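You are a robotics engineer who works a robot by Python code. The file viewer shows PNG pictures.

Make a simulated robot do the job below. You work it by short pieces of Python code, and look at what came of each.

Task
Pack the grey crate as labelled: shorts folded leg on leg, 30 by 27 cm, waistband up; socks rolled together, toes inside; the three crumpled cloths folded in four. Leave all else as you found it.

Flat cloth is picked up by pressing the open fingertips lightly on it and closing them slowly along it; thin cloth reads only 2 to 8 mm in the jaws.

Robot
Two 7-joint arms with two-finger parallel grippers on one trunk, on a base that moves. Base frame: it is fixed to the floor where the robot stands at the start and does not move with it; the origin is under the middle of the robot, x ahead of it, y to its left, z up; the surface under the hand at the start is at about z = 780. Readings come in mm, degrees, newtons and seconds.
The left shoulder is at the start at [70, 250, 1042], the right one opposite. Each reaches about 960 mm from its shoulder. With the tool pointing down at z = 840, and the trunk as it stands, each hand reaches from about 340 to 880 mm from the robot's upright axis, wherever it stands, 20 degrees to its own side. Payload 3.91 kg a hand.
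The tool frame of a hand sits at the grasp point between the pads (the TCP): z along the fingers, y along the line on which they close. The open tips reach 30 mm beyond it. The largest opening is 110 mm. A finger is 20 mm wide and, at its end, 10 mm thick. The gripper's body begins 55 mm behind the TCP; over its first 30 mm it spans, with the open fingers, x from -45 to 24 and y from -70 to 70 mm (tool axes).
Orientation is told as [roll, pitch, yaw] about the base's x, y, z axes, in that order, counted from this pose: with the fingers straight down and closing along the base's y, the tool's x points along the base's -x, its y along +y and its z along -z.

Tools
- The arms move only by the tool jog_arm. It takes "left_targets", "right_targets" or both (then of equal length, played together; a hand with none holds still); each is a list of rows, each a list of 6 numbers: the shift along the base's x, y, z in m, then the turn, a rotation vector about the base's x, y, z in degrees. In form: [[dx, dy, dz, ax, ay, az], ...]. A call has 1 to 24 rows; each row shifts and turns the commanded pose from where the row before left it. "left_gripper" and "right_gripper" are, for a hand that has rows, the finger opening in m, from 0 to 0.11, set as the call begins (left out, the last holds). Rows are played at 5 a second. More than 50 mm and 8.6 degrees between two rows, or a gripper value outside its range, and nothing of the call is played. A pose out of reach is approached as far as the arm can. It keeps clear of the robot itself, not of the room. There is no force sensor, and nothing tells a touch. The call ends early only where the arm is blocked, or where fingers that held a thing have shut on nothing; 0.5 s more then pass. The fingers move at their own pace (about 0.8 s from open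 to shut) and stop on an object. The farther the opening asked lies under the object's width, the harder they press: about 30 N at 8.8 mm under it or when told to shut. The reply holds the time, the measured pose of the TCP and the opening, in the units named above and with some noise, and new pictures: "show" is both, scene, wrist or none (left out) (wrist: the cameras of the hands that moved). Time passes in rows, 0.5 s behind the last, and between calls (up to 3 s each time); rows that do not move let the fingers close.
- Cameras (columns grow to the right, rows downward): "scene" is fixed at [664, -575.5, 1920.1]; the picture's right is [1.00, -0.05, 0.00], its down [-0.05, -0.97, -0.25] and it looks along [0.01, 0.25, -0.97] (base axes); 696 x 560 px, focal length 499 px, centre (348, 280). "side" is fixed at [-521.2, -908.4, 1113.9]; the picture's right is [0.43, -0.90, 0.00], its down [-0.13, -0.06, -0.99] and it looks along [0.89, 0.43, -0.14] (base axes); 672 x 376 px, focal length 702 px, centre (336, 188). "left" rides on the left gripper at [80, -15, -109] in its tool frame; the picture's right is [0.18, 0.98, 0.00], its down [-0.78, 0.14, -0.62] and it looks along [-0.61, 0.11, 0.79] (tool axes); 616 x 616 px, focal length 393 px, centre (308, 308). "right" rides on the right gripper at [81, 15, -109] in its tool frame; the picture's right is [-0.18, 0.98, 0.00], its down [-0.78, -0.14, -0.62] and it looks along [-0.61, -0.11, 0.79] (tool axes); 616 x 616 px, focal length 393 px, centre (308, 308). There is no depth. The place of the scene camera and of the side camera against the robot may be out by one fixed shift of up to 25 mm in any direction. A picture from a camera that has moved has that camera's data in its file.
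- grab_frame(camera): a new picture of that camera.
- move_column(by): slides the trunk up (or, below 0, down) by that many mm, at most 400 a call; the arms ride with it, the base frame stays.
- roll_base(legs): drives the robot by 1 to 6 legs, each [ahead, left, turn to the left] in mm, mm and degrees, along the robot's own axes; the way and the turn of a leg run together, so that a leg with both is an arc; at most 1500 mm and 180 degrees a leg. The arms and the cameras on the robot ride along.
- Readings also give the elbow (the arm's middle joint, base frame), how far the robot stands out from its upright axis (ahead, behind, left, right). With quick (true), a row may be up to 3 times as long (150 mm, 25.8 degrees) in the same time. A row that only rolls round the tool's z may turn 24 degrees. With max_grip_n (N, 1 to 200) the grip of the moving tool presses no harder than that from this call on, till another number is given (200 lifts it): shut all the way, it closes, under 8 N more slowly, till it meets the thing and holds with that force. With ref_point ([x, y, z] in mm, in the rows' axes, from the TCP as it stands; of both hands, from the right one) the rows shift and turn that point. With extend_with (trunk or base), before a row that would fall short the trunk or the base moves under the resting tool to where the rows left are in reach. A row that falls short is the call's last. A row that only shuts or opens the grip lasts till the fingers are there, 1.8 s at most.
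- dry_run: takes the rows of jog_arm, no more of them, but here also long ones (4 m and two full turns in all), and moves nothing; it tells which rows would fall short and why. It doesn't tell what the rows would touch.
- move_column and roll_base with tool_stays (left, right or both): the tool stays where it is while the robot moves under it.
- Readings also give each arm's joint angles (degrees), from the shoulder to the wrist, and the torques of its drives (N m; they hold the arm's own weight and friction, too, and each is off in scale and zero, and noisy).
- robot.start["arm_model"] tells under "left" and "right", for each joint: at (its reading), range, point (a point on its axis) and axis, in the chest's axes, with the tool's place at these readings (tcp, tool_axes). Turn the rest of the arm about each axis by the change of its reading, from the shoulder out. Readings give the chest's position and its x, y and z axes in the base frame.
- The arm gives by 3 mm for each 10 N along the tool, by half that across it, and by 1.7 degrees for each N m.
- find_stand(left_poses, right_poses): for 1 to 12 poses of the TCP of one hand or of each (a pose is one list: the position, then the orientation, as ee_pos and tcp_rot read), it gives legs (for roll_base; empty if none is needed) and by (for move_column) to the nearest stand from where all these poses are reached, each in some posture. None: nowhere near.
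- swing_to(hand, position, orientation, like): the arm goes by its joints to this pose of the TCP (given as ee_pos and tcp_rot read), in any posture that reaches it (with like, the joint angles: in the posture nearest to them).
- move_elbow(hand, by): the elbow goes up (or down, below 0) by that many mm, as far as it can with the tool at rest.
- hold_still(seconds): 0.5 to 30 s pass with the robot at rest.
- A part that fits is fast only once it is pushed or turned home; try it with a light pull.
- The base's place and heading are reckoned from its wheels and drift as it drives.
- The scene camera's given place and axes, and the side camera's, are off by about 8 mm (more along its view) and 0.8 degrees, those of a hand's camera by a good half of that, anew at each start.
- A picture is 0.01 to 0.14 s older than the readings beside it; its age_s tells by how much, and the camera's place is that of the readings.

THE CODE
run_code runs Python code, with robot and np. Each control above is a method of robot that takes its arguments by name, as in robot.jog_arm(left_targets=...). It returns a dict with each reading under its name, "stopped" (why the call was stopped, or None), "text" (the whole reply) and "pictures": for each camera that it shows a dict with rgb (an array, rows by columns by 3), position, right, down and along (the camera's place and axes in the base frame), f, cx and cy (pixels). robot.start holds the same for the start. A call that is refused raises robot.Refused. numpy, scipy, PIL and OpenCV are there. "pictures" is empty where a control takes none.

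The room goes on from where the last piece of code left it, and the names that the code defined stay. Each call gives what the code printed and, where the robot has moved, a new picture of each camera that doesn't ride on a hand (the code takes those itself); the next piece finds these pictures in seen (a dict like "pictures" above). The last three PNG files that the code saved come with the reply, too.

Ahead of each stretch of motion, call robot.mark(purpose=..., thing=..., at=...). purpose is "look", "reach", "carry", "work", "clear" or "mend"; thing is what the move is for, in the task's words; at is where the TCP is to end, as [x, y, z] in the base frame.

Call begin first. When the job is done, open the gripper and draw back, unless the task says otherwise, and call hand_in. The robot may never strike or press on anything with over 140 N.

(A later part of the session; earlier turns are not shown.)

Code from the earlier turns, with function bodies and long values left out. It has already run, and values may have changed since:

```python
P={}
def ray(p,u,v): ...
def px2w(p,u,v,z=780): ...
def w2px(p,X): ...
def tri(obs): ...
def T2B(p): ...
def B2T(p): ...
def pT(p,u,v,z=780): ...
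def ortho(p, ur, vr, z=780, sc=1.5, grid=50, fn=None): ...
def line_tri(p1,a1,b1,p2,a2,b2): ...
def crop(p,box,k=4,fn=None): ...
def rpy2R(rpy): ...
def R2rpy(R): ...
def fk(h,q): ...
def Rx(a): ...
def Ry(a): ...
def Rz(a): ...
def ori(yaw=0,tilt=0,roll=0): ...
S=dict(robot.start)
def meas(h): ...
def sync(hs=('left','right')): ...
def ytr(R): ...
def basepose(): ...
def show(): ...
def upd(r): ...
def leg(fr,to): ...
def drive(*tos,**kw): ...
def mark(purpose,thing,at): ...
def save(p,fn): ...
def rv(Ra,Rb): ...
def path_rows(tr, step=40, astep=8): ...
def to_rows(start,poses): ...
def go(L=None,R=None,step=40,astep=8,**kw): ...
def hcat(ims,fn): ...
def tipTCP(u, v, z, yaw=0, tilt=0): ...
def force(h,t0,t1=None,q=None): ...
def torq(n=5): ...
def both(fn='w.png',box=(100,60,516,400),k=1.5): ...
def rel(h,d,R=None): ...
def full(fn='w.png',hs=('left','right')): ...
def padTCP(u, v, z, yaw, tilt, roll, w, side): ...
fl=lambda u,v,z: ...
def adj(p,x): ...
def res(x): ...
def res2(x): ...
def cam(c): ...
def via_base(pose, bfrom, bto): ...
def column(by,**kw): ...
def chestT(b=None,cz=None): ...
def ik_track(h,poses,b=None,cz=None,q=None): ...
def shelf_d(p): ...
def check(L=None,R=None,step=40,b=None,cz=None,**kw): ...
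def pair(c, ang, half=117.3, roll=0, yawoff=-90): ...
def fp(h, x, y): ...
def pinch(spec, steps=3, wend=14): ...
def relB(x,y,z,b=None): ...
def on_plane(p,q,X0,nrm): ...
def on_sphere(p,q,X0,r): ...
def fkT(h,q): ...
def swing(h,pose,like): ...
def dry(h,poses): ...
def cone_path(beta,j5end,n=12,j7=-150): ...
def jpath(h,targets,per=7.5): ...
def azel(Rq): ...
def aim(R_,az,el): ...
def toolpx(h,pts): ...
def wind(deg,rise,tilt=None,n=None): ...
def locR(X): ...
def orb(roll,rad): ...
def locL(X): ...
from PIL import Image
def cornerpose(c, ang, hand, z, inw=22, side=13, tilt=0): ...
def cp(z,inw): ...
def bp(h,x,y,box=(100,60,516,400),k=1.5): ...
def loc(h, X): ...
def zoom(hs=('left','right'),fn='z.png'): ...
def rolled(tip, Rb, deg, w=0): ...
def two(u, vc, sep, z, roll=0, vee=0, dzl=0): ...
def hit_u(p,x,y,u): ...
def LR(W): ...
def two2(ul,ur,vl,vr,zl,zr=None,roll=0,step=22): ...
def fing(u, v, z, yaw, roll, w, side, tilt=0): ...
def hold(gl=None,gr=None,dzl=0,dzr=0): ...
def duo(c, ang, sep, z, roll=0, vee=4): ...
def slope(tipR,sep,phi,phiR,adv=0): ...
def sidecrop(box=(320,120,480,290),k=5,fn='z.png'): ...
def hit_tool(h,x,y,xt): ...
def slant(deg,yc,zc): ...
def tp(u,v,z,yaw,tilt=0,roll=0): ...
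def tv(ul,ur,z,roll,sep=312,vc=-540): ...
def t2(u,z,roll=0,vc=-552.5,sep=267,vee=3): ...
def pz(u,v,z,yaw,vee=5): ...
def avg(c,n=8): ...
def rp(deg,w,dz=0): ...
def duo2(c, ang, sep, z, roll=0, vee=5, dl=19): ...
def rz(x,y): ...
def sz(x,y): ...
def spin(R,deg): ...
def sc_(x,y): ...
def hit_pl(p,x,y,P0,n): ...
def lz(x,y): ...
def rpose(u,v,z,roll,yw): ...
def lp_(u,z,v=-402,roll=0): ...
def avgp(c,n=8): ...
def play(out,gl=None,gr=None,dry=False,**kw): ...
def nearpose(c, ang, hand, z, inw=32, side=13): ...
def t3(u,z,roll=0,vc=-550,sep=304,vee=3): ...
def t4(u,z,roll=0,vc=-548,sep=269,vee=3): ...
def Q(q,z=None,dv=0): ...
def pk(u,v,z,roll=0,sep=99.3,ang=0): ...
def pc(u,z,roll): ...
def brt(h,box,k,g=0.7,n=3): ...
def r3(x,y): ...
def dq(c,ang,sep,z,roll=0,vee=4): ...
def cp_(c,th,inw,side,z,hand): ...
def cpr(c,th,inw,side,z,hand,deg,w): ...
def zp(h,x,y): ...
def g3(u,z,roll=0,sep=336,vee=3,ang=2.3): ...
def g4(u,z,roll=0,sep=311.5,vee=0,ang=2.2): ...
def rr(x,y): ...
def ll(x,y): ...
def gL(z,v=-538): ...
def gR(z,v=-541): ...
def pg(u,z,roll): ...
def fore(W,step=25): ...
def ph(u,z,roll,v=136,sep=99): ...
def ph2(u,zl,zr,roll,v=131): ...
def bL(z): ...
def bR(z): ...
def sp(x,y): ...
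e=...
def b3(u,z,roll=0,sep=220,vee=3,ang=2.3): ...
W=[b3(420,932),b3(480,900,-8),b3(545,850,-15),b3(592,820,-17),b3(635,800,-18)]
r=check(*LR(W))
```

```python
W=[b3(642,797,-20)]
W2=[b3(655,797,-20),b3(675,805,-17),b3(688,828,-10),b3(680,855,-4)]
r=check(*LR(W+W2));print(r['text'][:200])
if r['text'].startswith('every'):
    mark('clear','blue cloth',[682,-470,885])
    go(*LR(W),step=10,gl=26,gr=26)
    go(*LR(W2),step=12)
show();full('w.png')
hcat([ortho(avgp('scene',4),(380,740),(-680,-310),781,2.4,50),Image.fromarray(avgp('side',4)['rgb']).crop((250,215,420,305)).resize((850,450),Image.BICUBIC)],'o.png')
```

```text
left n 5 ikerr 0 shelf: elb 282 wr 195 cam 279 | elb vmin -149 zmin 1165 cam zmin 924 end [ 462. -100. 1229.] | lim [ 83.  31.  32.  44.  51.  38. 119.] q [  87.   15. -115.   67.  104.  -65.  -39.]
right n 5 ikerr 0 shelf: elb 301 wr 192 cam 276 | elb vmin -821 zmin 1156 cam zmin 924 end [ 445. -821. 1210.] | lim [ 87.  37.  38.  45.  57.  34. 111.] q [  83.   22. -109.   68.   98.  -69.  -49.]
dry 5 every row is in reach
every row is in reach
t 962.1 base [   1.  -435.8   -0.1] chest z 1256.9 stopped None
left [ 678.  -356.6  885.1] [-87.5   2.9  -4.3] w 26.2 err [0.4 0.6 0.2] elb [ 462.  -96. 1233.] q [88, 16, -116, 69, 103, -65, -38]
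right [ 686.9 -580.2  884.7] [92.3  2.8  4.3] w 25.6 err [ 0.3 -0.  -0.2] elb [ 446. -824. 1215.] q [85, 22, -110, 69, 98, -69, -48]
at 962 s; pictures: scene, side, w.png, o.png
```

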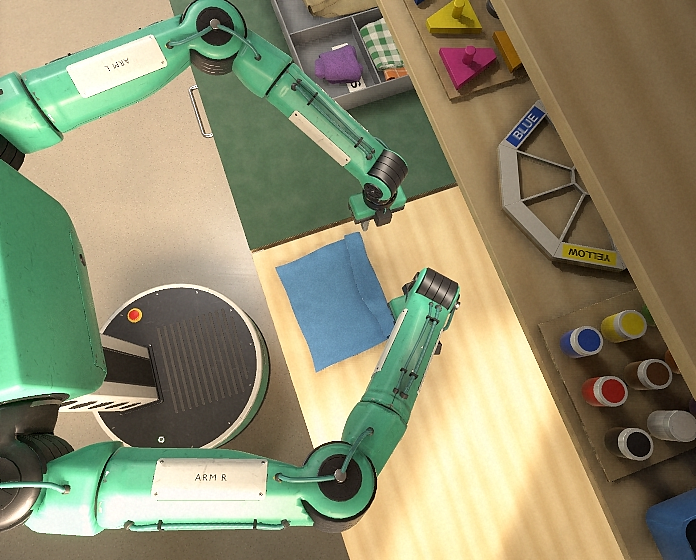

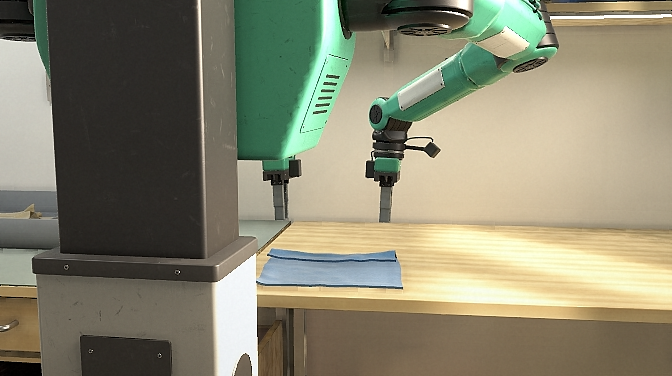

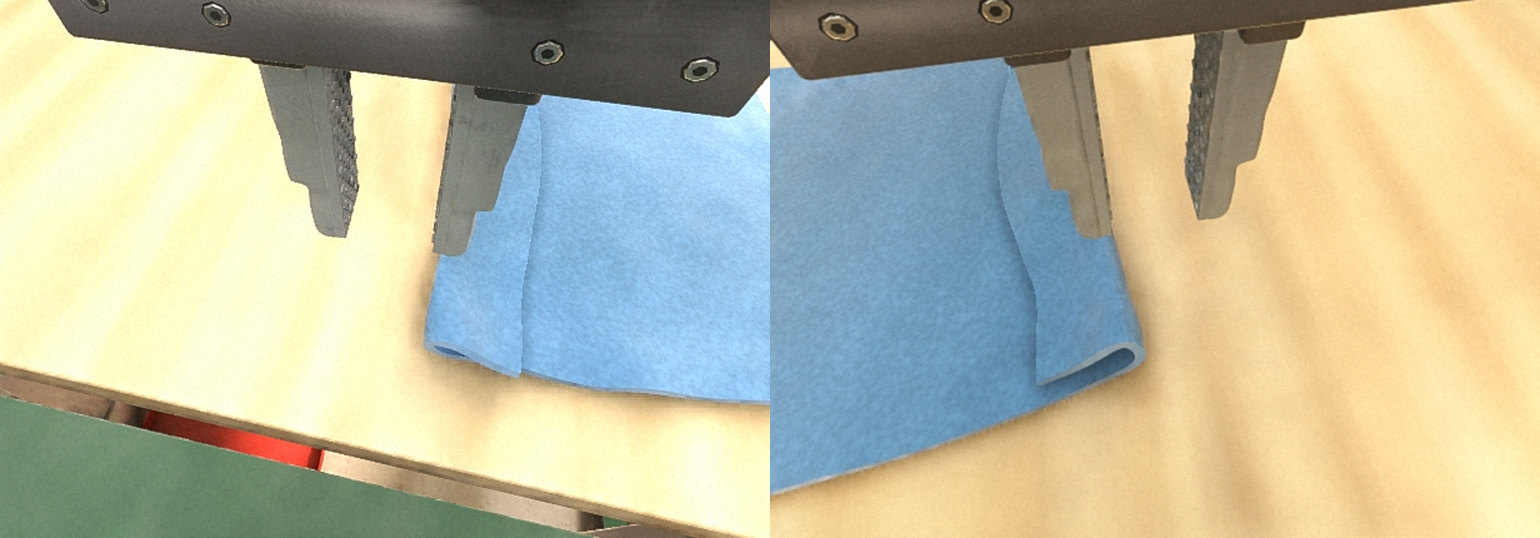

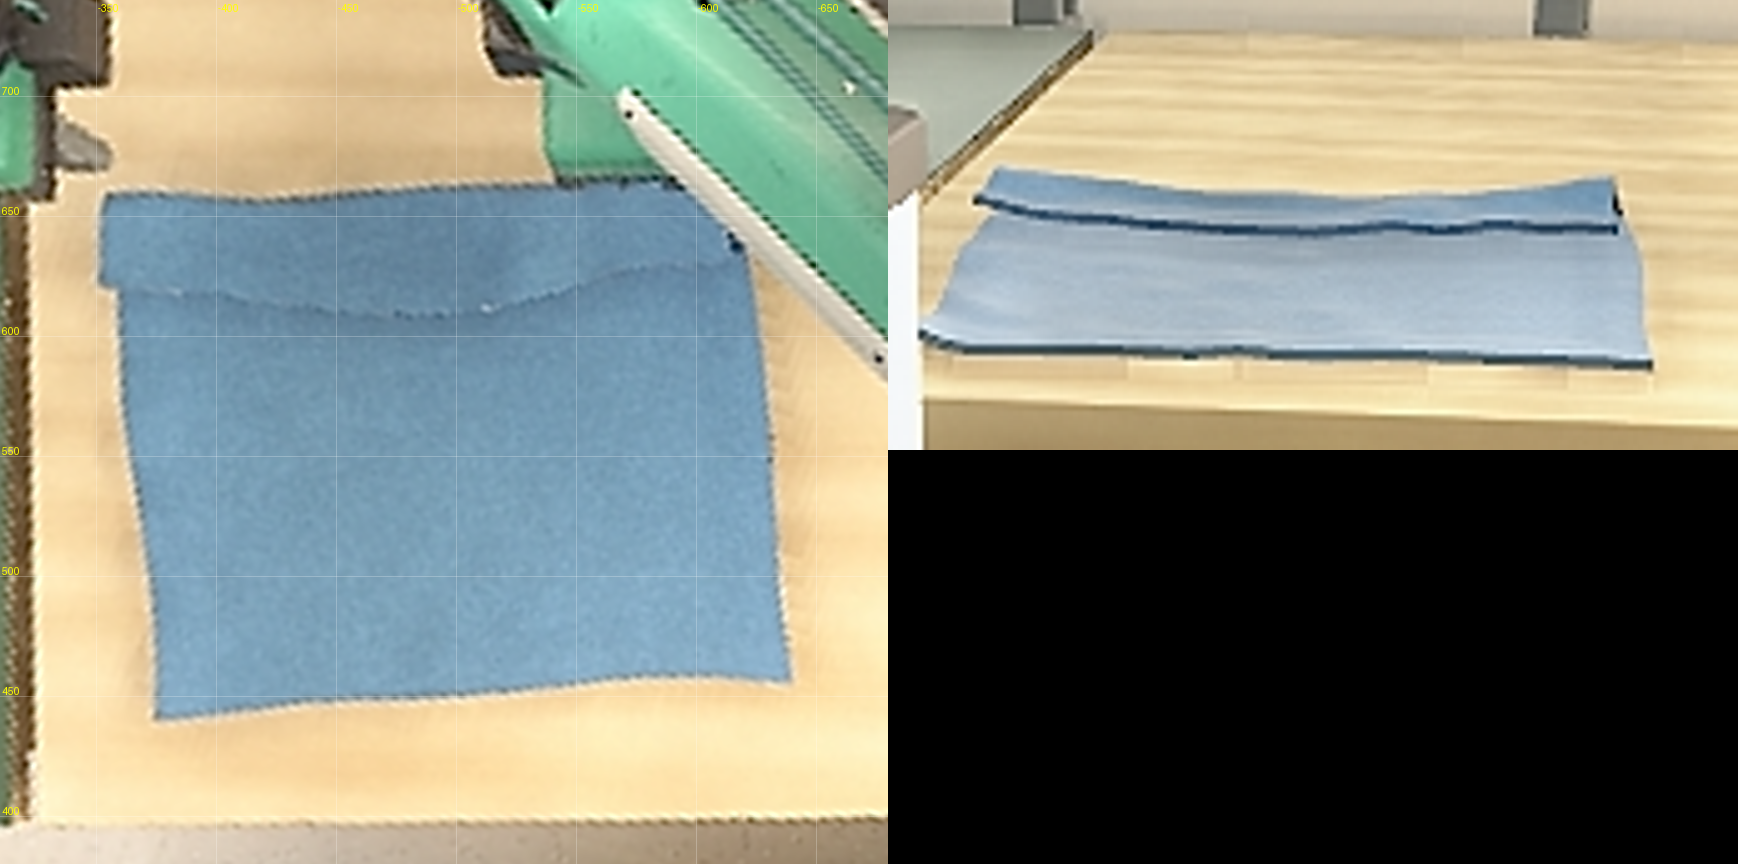

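```python
L=[tp(630,-372,850,-86,1),tp(580,-387,830,-85,0),tp(571,-389,812,-84.5,0)]
R=[tp(640,-582,850,94,1),tp(596,-583,830,95,0),tp(589,-583,812,95.5,0)]
r=check(L,R);print(r['text'][:200])
if r['text'].startswith('every'):
    mark('reach','blue cloth',[571,-389,809])
    go(L,R,step=30,gl=56,gr=56)
pl=avgp('left',3);pr=avgp('right',3)
hcat([ortho(pl,(410,690),(-500,-320),781,3.6,20),ortho(pr,(410,690),(-660,-480),781,3.6,20)],'o.png');show()
```

```text
left n 5 ikerr 0 shelf: elb 281 wr 207 cam 288 | elb vmin -100 zmin 1237 cam zmin 951 end [ 462. -100. 1237.] | lim [ 80.  38.  24.  57.  64.  53. 140.] q [  88.   15. -123.   87.   90.  -56.  -11.]
right n 5 ikerr 0 shelf: elb 305 wr 203 cam 282 | elb vmin -864 zmin 1214 cam zmin 951 end [ 428. -862. 1214.] | lim [ 84.  48.  30.  54.  69.  49. 128.] q [  84.   29. -117.   90.   85.  -61.  -32.]
dry 5 every row is in reach
every row is in reach
t 964.1 base [   1.  -435.8   -0.1] chest z 1254.4 stopped None
left [ 571.  -389.1  842. ] [-84.6   0.2  -0.1] w 56.2 err [ 0.  -0.1  0. ] elb [ 462.  -98. 1241.] q [90, 16, -124, 89, 90, -56, -10]
right [ 590.3 -583.   842.2] [95.3 -0.1  0.1] w 55.7 err [ 1.3 -0.   0.2] elb [ 429. -865. 1217.] q [85, 29, -117, 91, 85, -61, -31]
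at 964 s; pictures: scene, side, o.png
```

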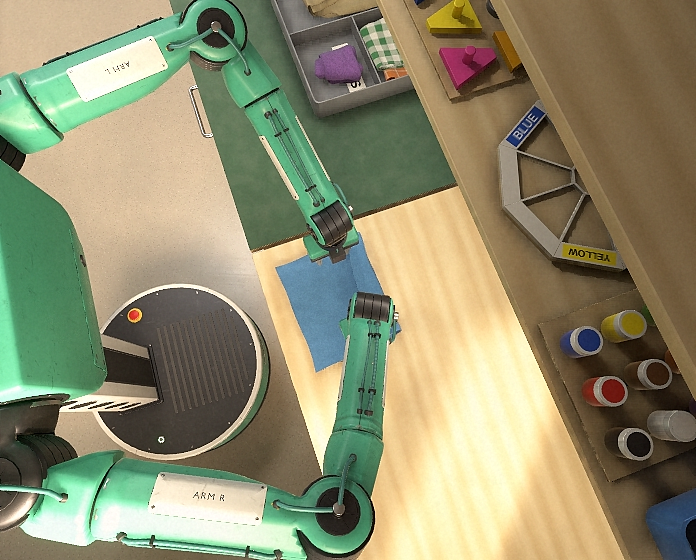

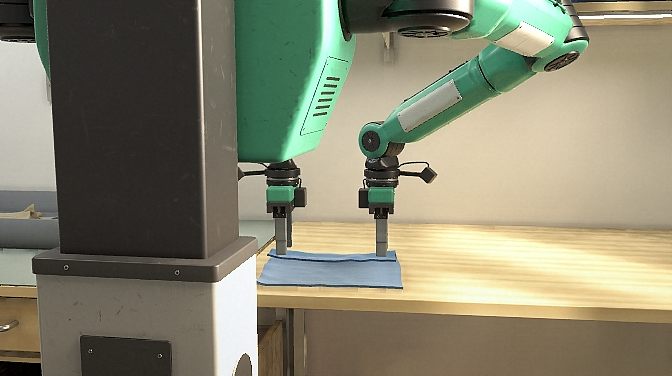

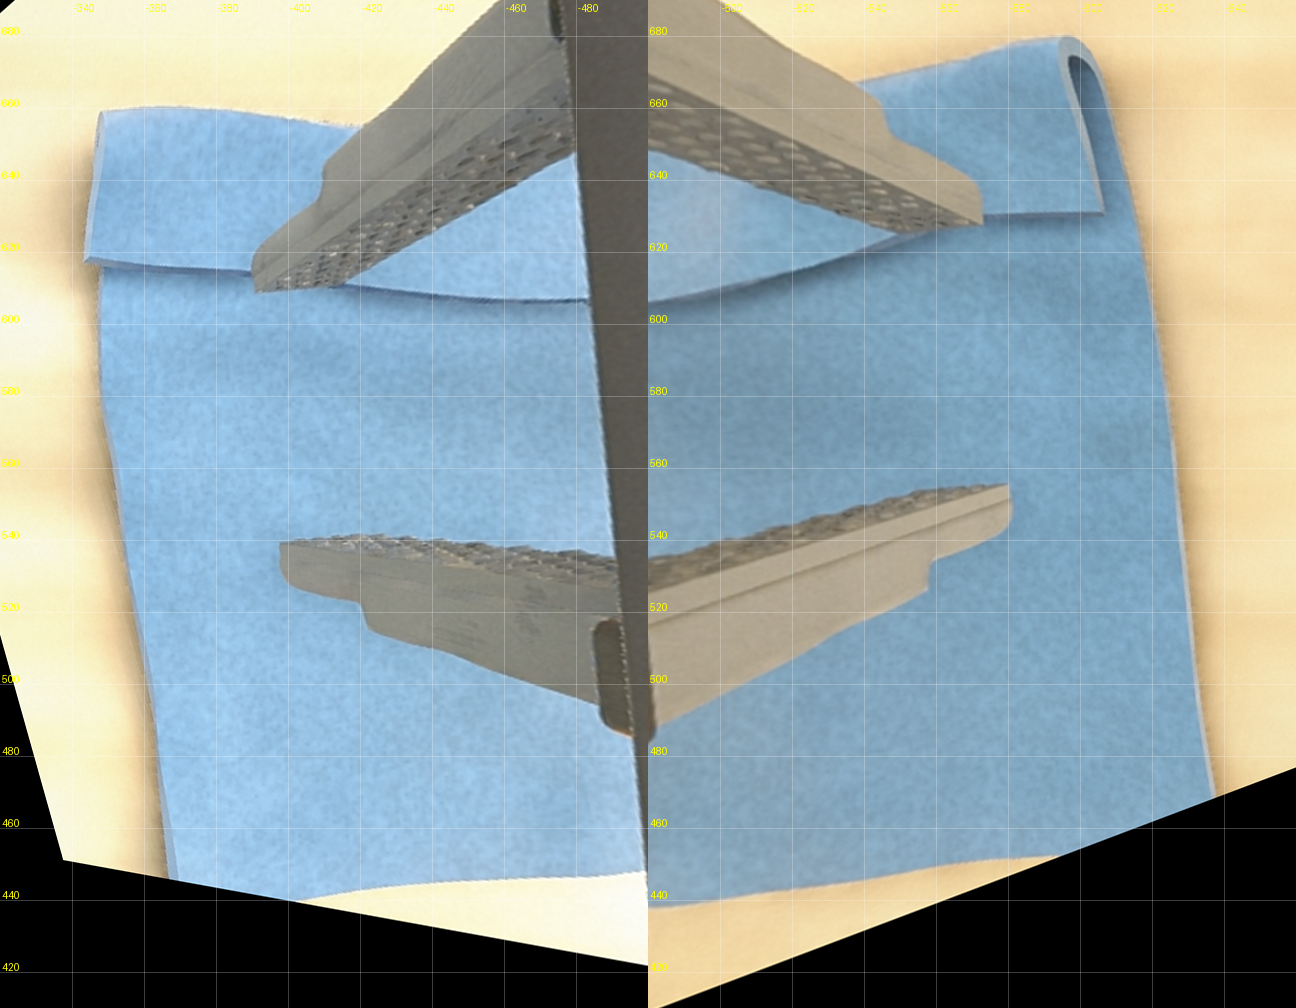

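```python
def mL(z): return tp(566.5,-387,z,-84)
def mR(z): return tp(586,-585,z,96)
go([mL(790),mL(779)],[mR(790),mR(779.7)],step=14,gl=52,gr=52)
zoom(fn='z0.png');show()
hold(40,40)
zoom(fn='z1.png')
```

```text
t 965.2 base [   1.  -435.8   -0.1] chest z 1262.5 stopped None
left [ 566.9 -386.7  811.3] [-84.    0.1  -0.1] w 52.2 err [0.4 0.3 2.3] elb [ 462. -104. 1222.] q [86, 14, -125, 86, 88, -54, -10]
right [ 587.3 -584.7  811.7] [95.9 -0.1  0.1] w 51.5 err [1.3 0.3 2. ] elb [ 429. -857. 1201.] q [82, 27, -118, 88, 83, -58, -32]
at 966 s; pictures: scene, side, z0.png, z1.png
```

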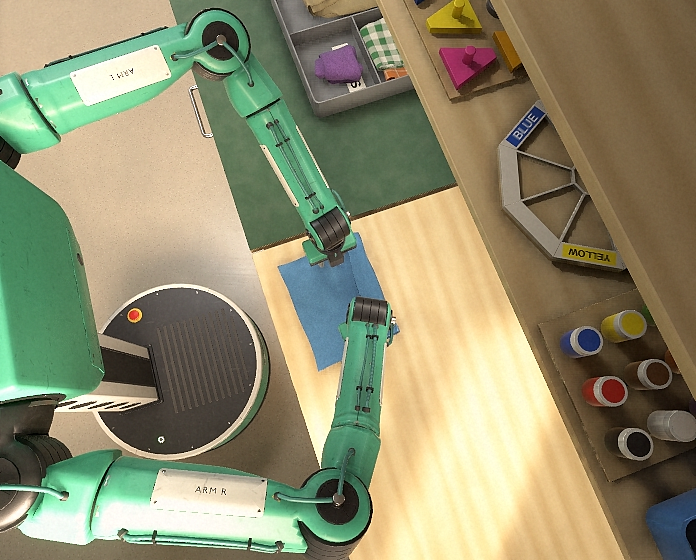

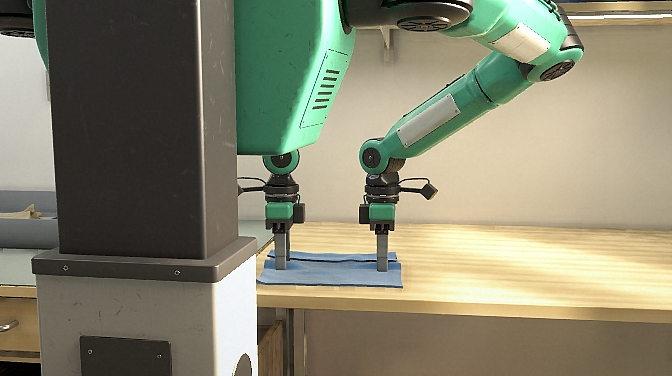

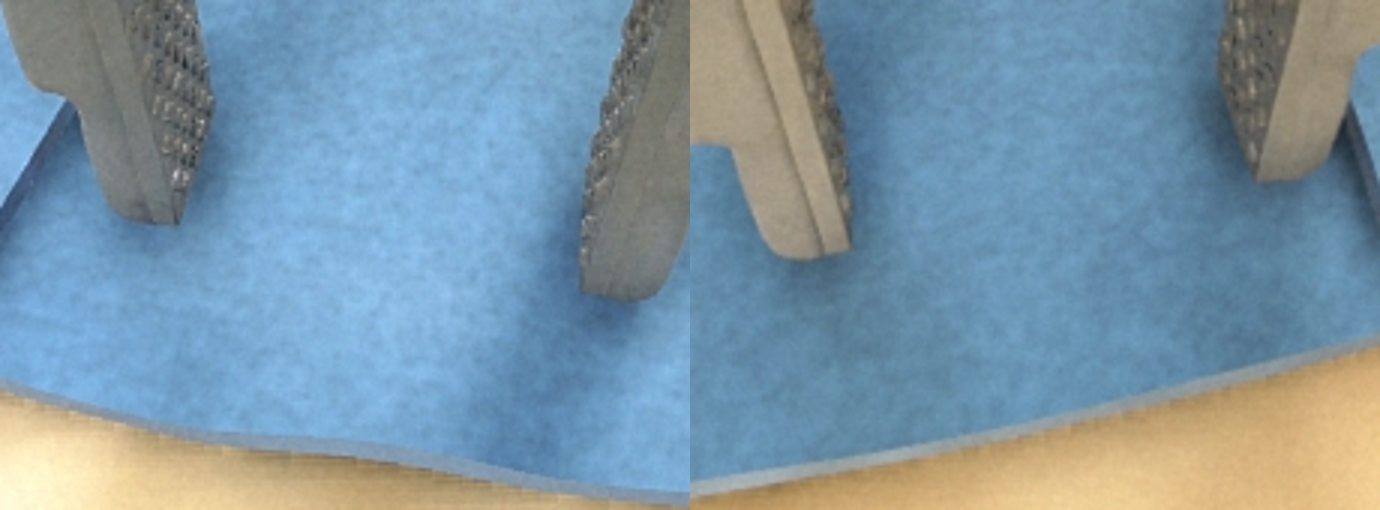

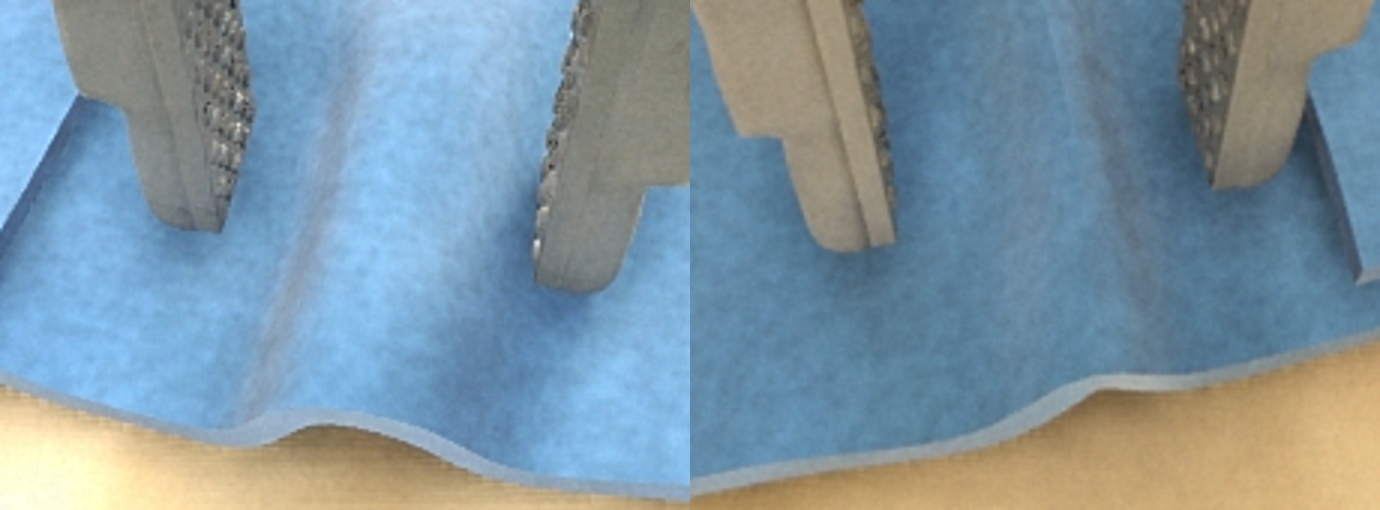

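```python
s0=avgp('scene',4)
hold(27,27,-0.5,-0.5)
zoom(fn='z1.png')
s1=avgp('scene',4)
hcat([ortho(s0,(420,690),(-660,-340),781,2.4,20),ortho(s1,(420,690),(-660,-340),781,2.4,20)],'o.png')
```

```text
at 967 s; pictures: scene, side, z1.png, o.png
```

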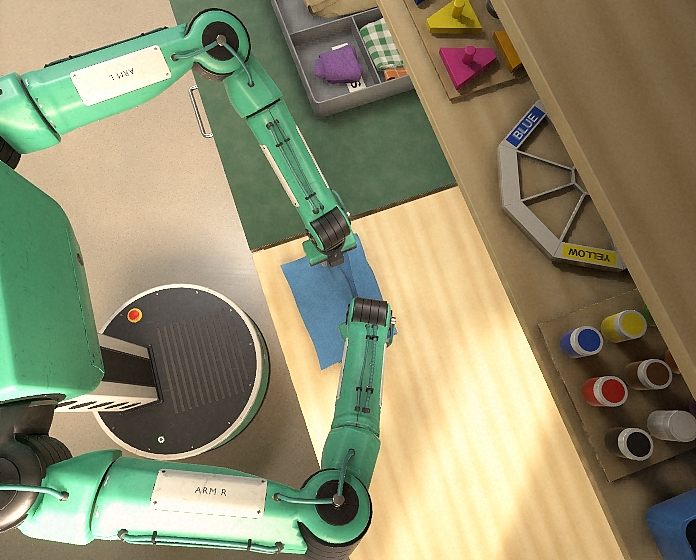

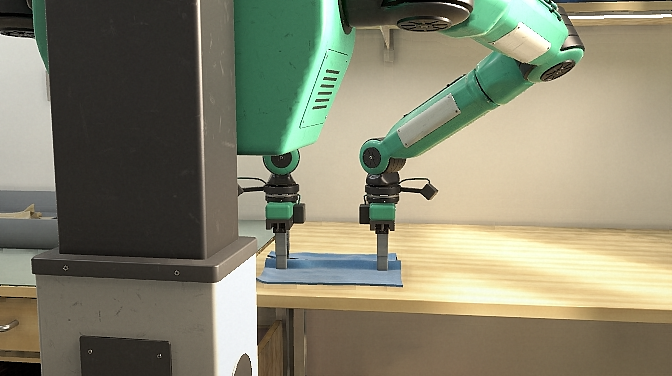

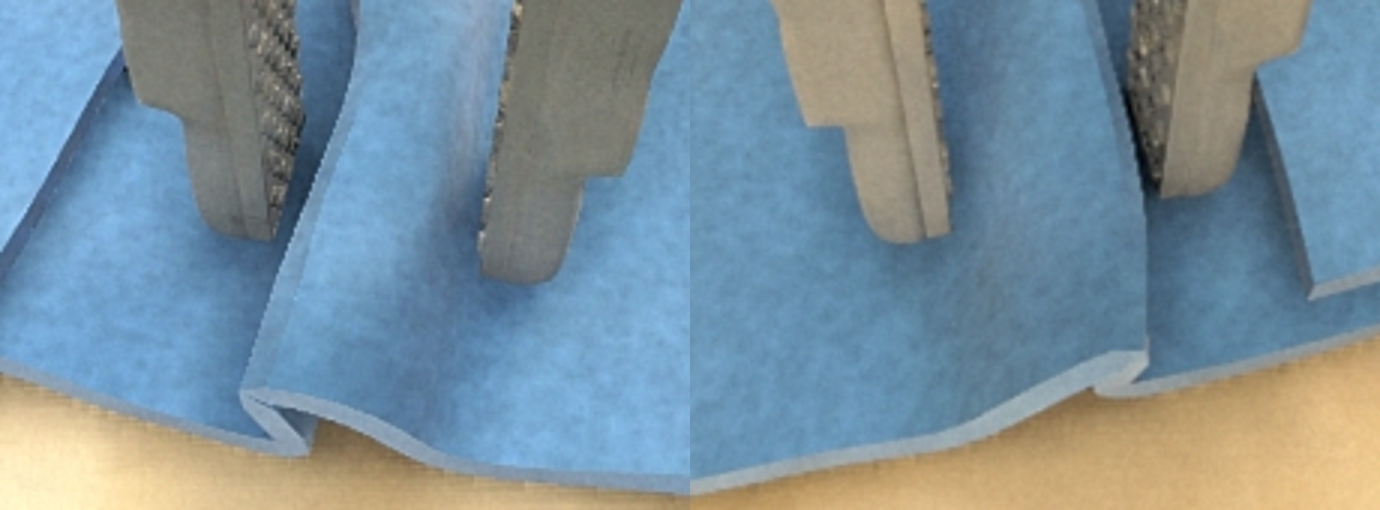

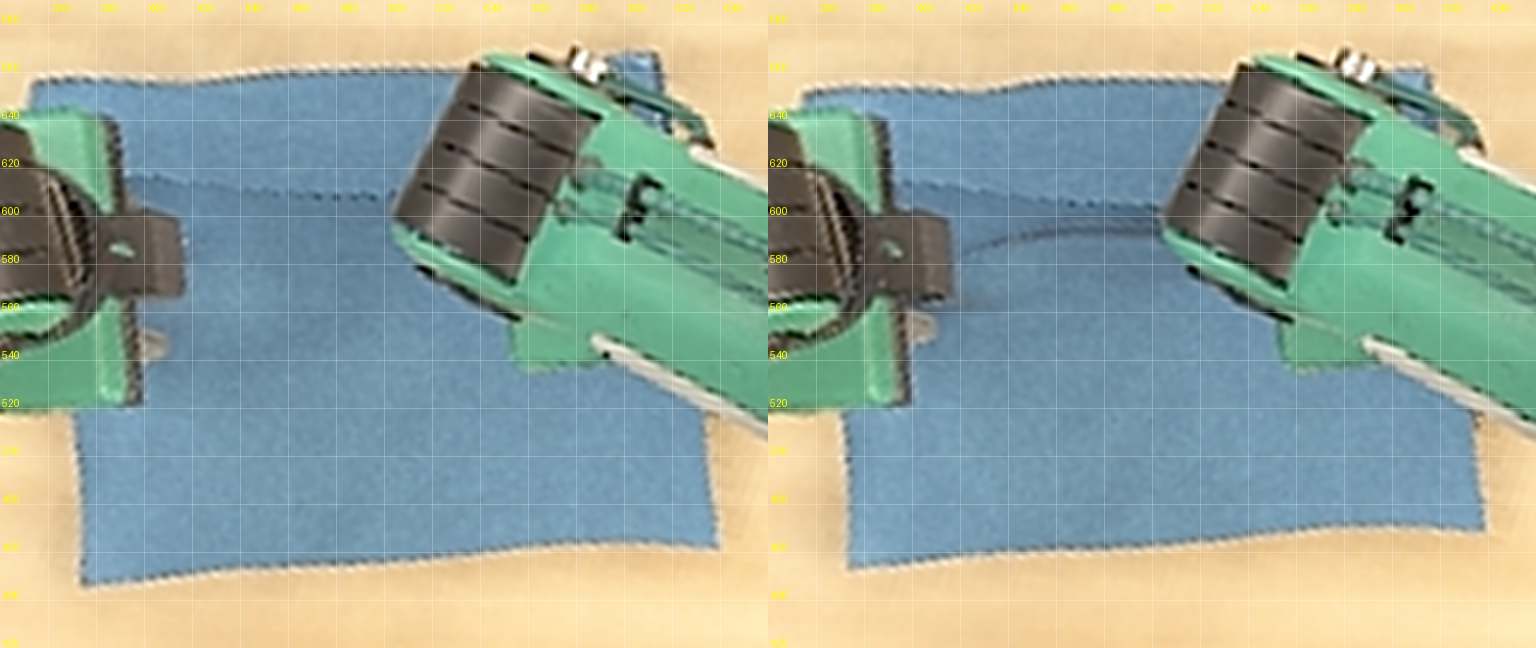

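```python
def rl(pose,deg,w,dz=0):
    p,R=pose;return rolled(p+R[:,2]*30+[0,0,dz],R,deg,w)
go([rl(mL(779),7,27)],[rl(mR(779.7),-7,27)])
go([rl(mL(779),7,17)],[rl(mR(779.7),-7,17)],gl=17,gr=17)
zoom(fn='z1.png');show()
```

```text
t 969.0 base [   1.  -435.8   -0.1] chest z 1262.3 stopped None
left [ 571.7 -386.2  811.8] [-83.9   0.2  -6.6] w 16.0 err [1.6 0.4 2. ] elb [ 460. -104. 1209.] q [84, 15, -122, 81, 96, -58, -19]
right [ 591.5 -584.1  812.4] [95.8  0.1  6.7] w 15.0 err [1.9 0.5 1.9] elb [ 432. -846. 1194.] q [81, 26, -116, 82, 91, -63, -39]
at 969 s; pictures: scene, side, z1.png
```

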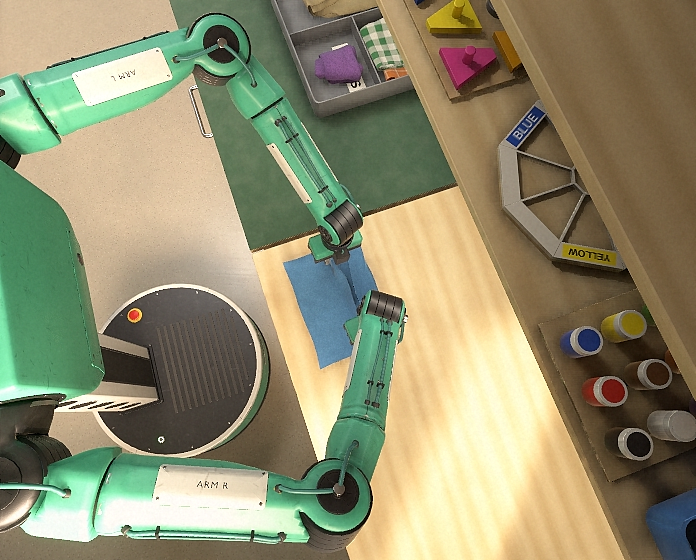

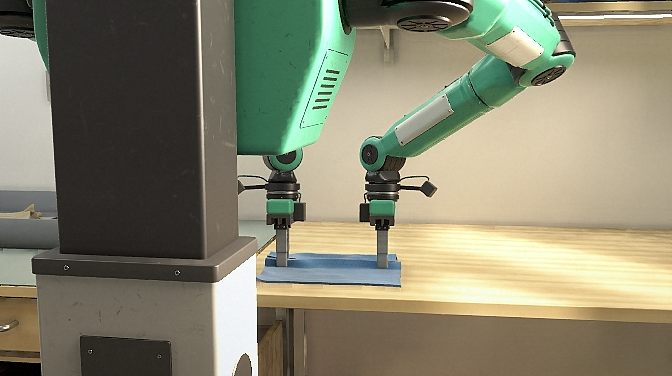

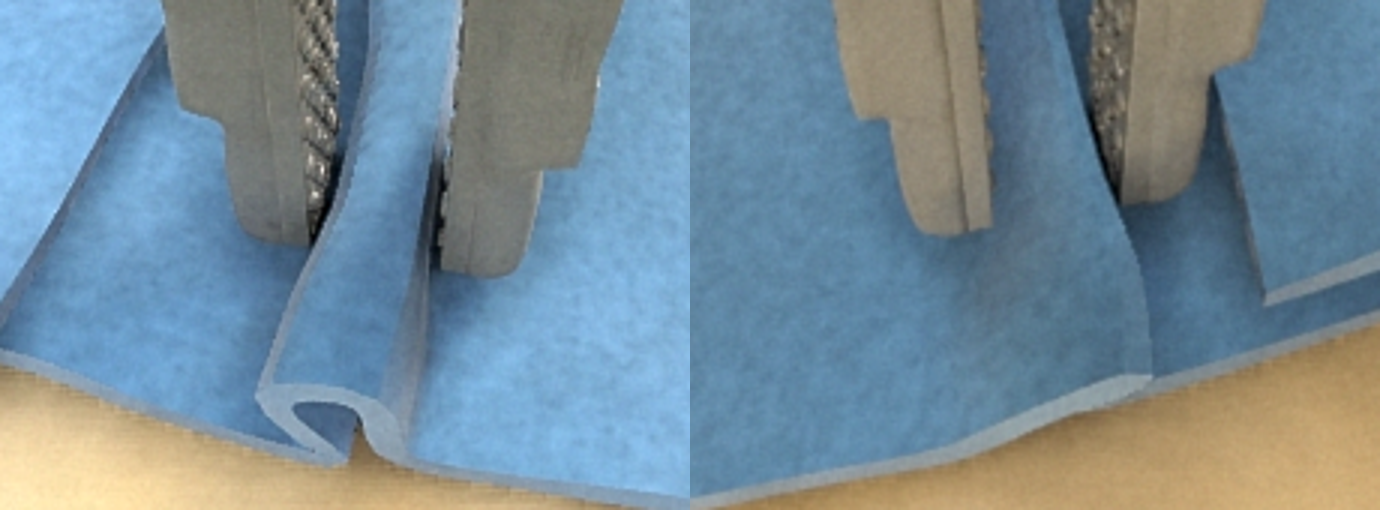

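```python
go([rl(mL(778.6),2,16)],[rl(mR(779.0),1,15)])
hold(0,0)
zoom(fn='z1.png');show()
ortho(avgp('scene',4),(420,690),(-660,-340),781,2.4,20,'o.png')
```

```text
t 971.0 base [   1.  -435.8   -0.1] chest z 1262.1 stopped None
left [ 567.8 -387.4  811.9] [-84.    0.5  -2. ] w 5.4 err [ 0.2 -0.5  3. ] elb [ 461. -103. 1219.] q [85, 15, -124, 85, 90, -54, -13]
right [ 586.7 -584.6  811.6] [96.1  0.2 -1.2] w 4.5 err [1.2 0.5 2.5] elb [ 428. -859. 1203.] q [82, 28, -119, 89, 81, -57, -31]
at 971 s; pictures: scene, side, z1.png, o.png
```

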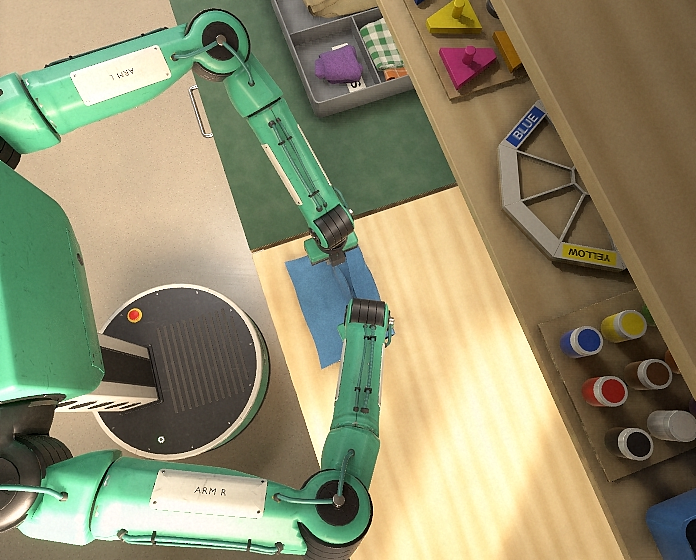

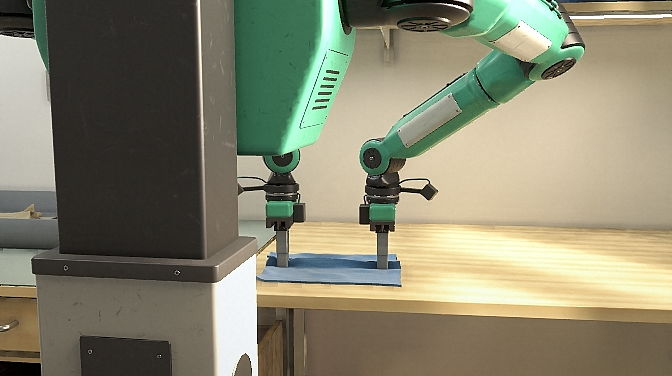

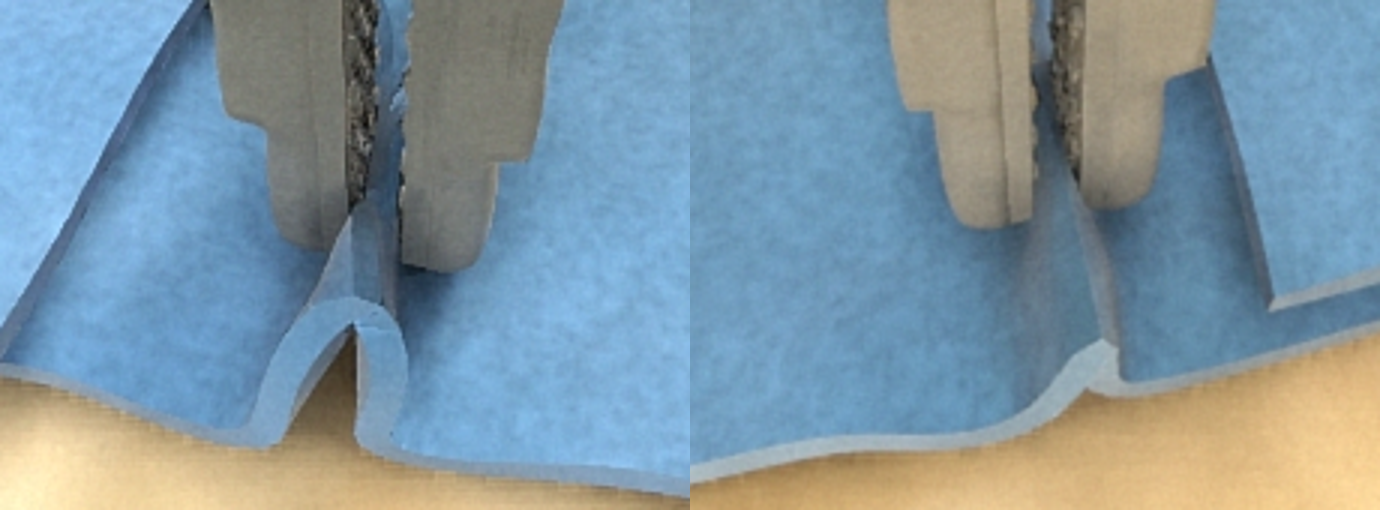

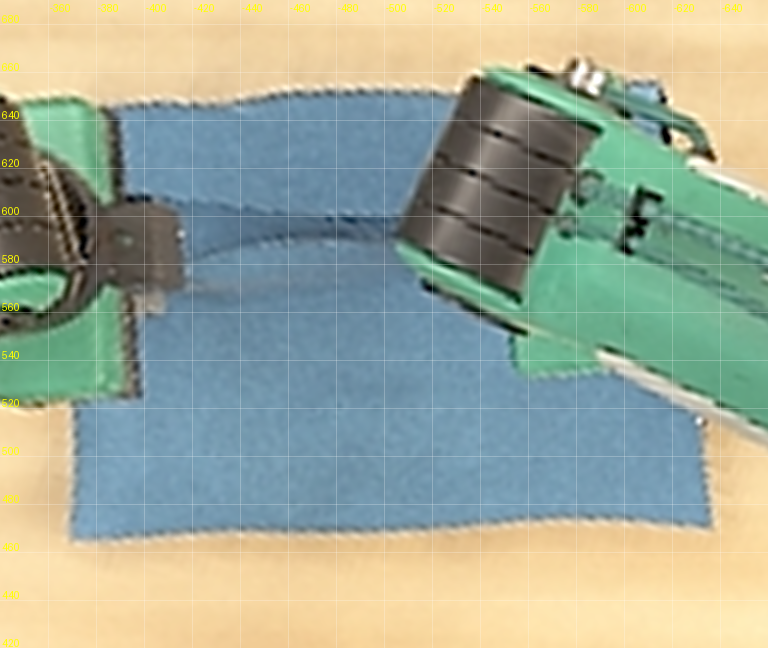

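```python
def b4(u,z,roll=0,sep=199,vee=0,ang=5.6,v0=-486): return duo((u,v0+(u-576.3)*np.tan(np.radians(3))),ang,sep,z,roll,vee)
W=[b4(576.3,795),b4(576,820)]
W2=[b4(572,880,vee=1,ang=5),b4(545,930,vee=2,ang=4),b4(470,935,vee=2,ang=2.5)]
r=check(*LR(W+W2));print(r['text'][:200])
if r['text'].startswith('every'):
    mark('work','blue cloth',[470,-490,965])
    go(*LR(W),step=14);print(S['left_grip_width'],S['right_grip_width'])
    if min(S['left_grip_width'],S['right_grip_width'])>3: go(*LR(W2),step=22)
show();full('w.png');sidecrop((240,170,420,310),6)
```

```text
left n 8 ikerr 0 shelf: elb 281 wr 233 cam 287 | elb vmin -103 zmin 1229 cam zmin 934 end [ 445.  -59. 1330.] | lim [ 68.  37.  23.  30.  69.  54. 161.] q [ 102.   21. -120.  114.   90.  -60.    3.]
right n 8 ikerr 0 shelf: elb 317 wr 220 cam 269 | elb vmin -931 zmin 1210 cam zmin 934 end [ 386. -931. 1292.] | lim [ 73.  51.  29.  25.  74.  48. 140.] q [  97.   40. -116.  119.   85.  -67.  -14.]
dry 8 every row is in reach
every row is in reach
5.3 4.6
t 974.8 base [   1.  -435.8   -0.1] chest z 1263.4 stopped None
left [ 466.1 -391.3  965. ] [-87.5   2.   -0.1] w 5.3 err [ 0.5 -0.2  0. ] elb [ 445.  -60. 1335.] q [102, 21, -121, 115, 90, -59, 3]
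right [ 475.6 -592.1  965.9] [92.7  2.  -0.1] w 4.6 err [ 1.2 -0.1  0.9] elb [ 387. -932. 1294.] q [97, 40, -116, 119, 84, -67, -14]
at 976 s; pictures: scene, side, w.png, z.png
```

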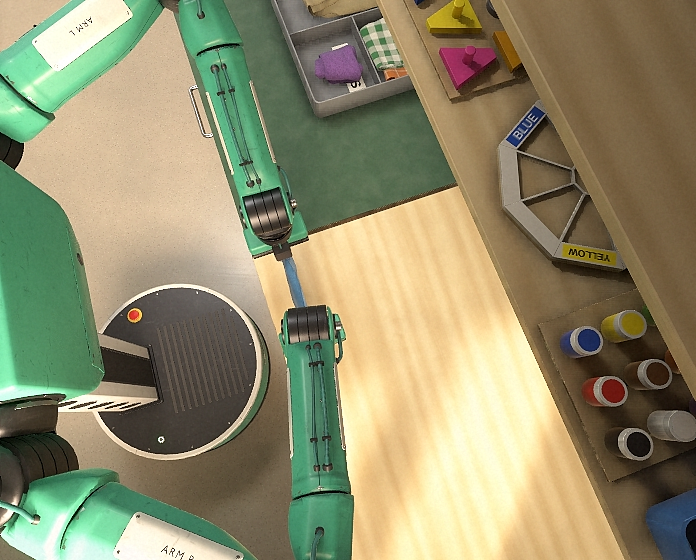

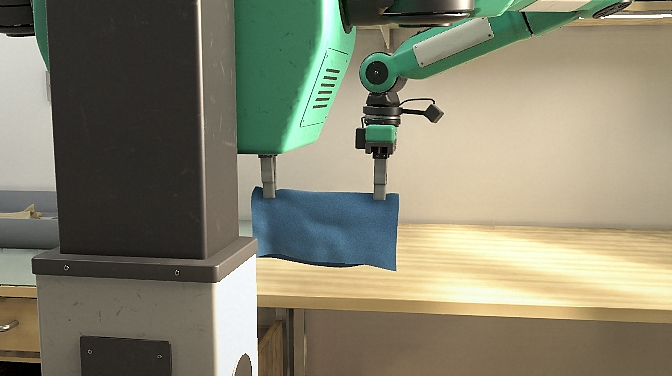

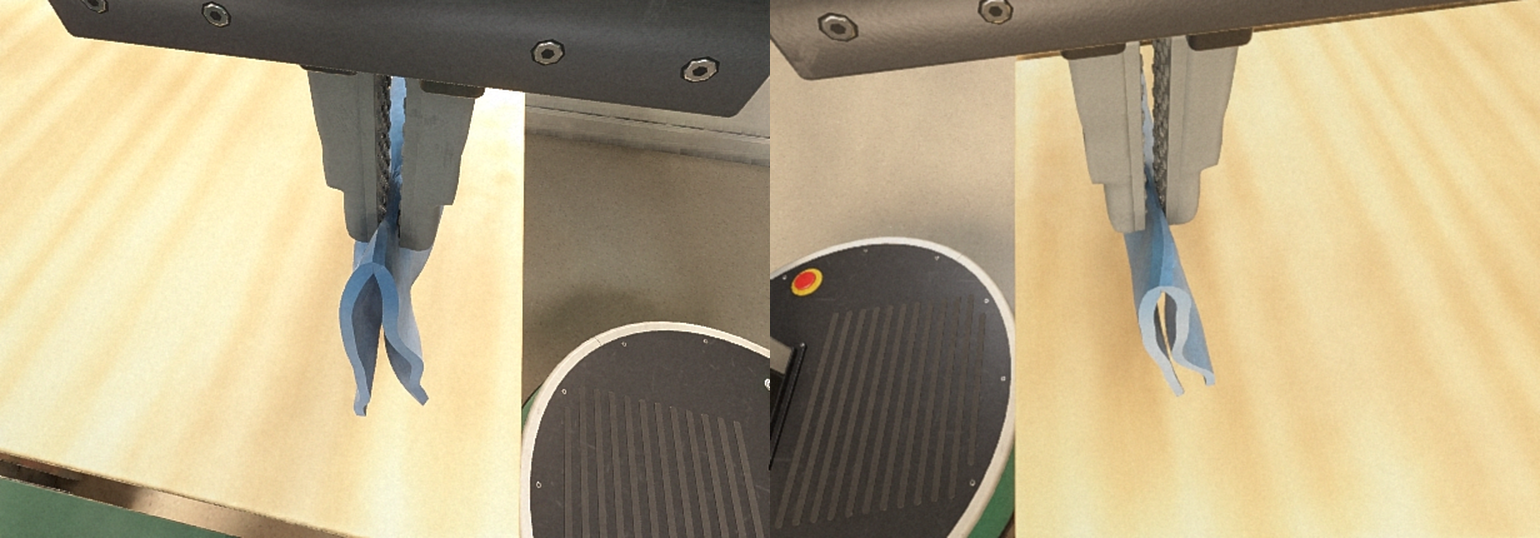

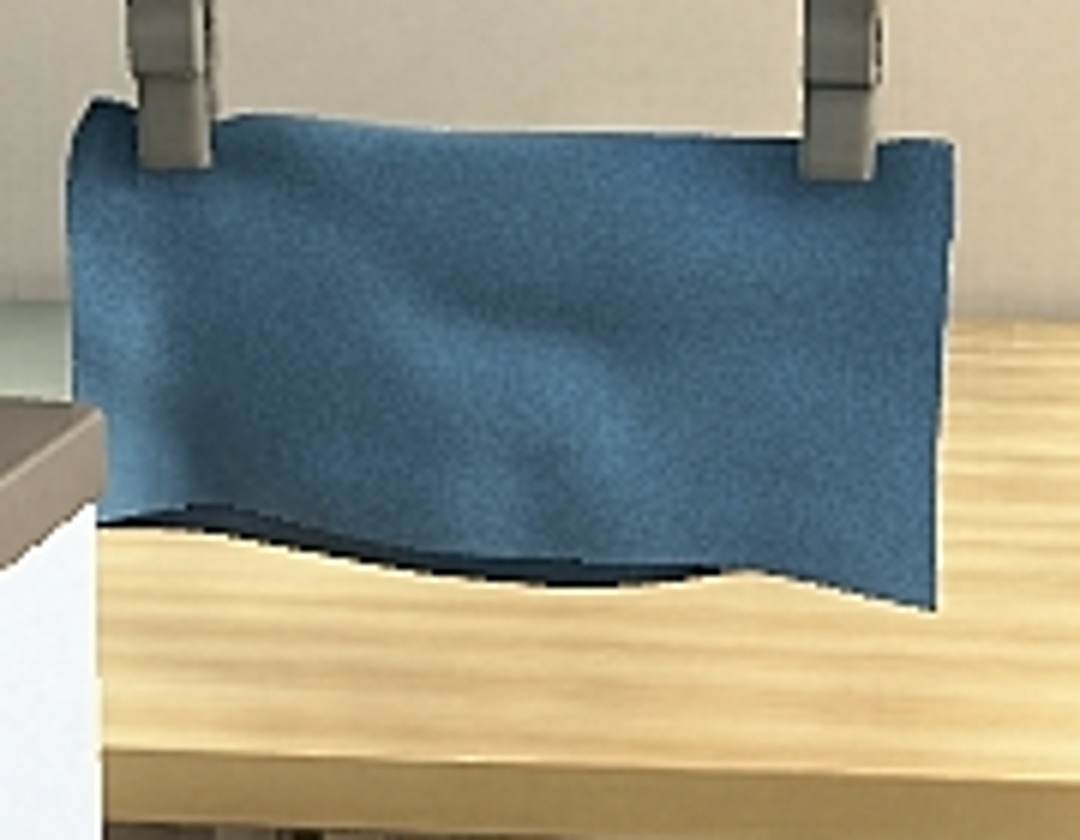

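```python
def b5(u,z,roll=0,sep=199,vee=2,ang=2.3): return duo((u,-492+(u-470)*0.02),ang,sep,z,roll,vee)
W=[b5(395,930),b5(368,905),b5(367,866),b5(420,860),b5(482,840,-10),b5(540,815,-22),b5(588,796,-30)]
r=check(*LR(W));print(r['text'][:200])
if r['text'].startswith('every'):
    mark('work','blue cloth',[603,-490,822])
    go(*LR(W),step=20)
show();full('w.png')
hcat([ortho(avgp('scene',4),(420,690),(-660,-340),783,2.4,20),Image.fromarray(avgp('side',4)['rgb']).crop((250,215,420,305)).resize((850,450),Image.BICUBIC)],'o.png')
```

```text
left n 12 ikerr 0 shelf: elb 282 wr 273 cam 357 | elb vmin -156 zmin 1168 cam zmin 914 end [ 459. -156. 1168.] | lim [ 68.  30.  20.  17.  43.  35. 123.] q [  77.    7. -117.   53.  121.  -80.  -49.]
right n 12 ikerr 0 shelf: elb 309 wr 269 cam 351 | elb vmin -944 zmin 1170 cam zmin 914 end [ 446. -788. 1170.] | lim [ 73.  40.  24.  11.  49.  32. 115.] q [  77.   17. -114.   57.  115.  -83.  -57.]
dry 12 every row is in reach
every row is in reach
t 984.2 base [   1.  -435.8   -0.1] chest z 1264.9 stopped None
left [ 600.  -389.   822.2] [-86.6   1.8 -30.1] w 5.3 err [ 1.  -0.5  0.2] elb [ 458. -149. 1166.] q [77, 8, -114, 55, 118, -81, -47]
right [ 607.7 -588.9  822.7] [91.4  1.8 29.9] w 4.6 err [0.7 0.6 0.7] elb [ 445. -796. 1168.] q [76, 18, -112, 59, 112, -84, -56]
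at 984 s; pictures: scene, side, w.png, o.png
```

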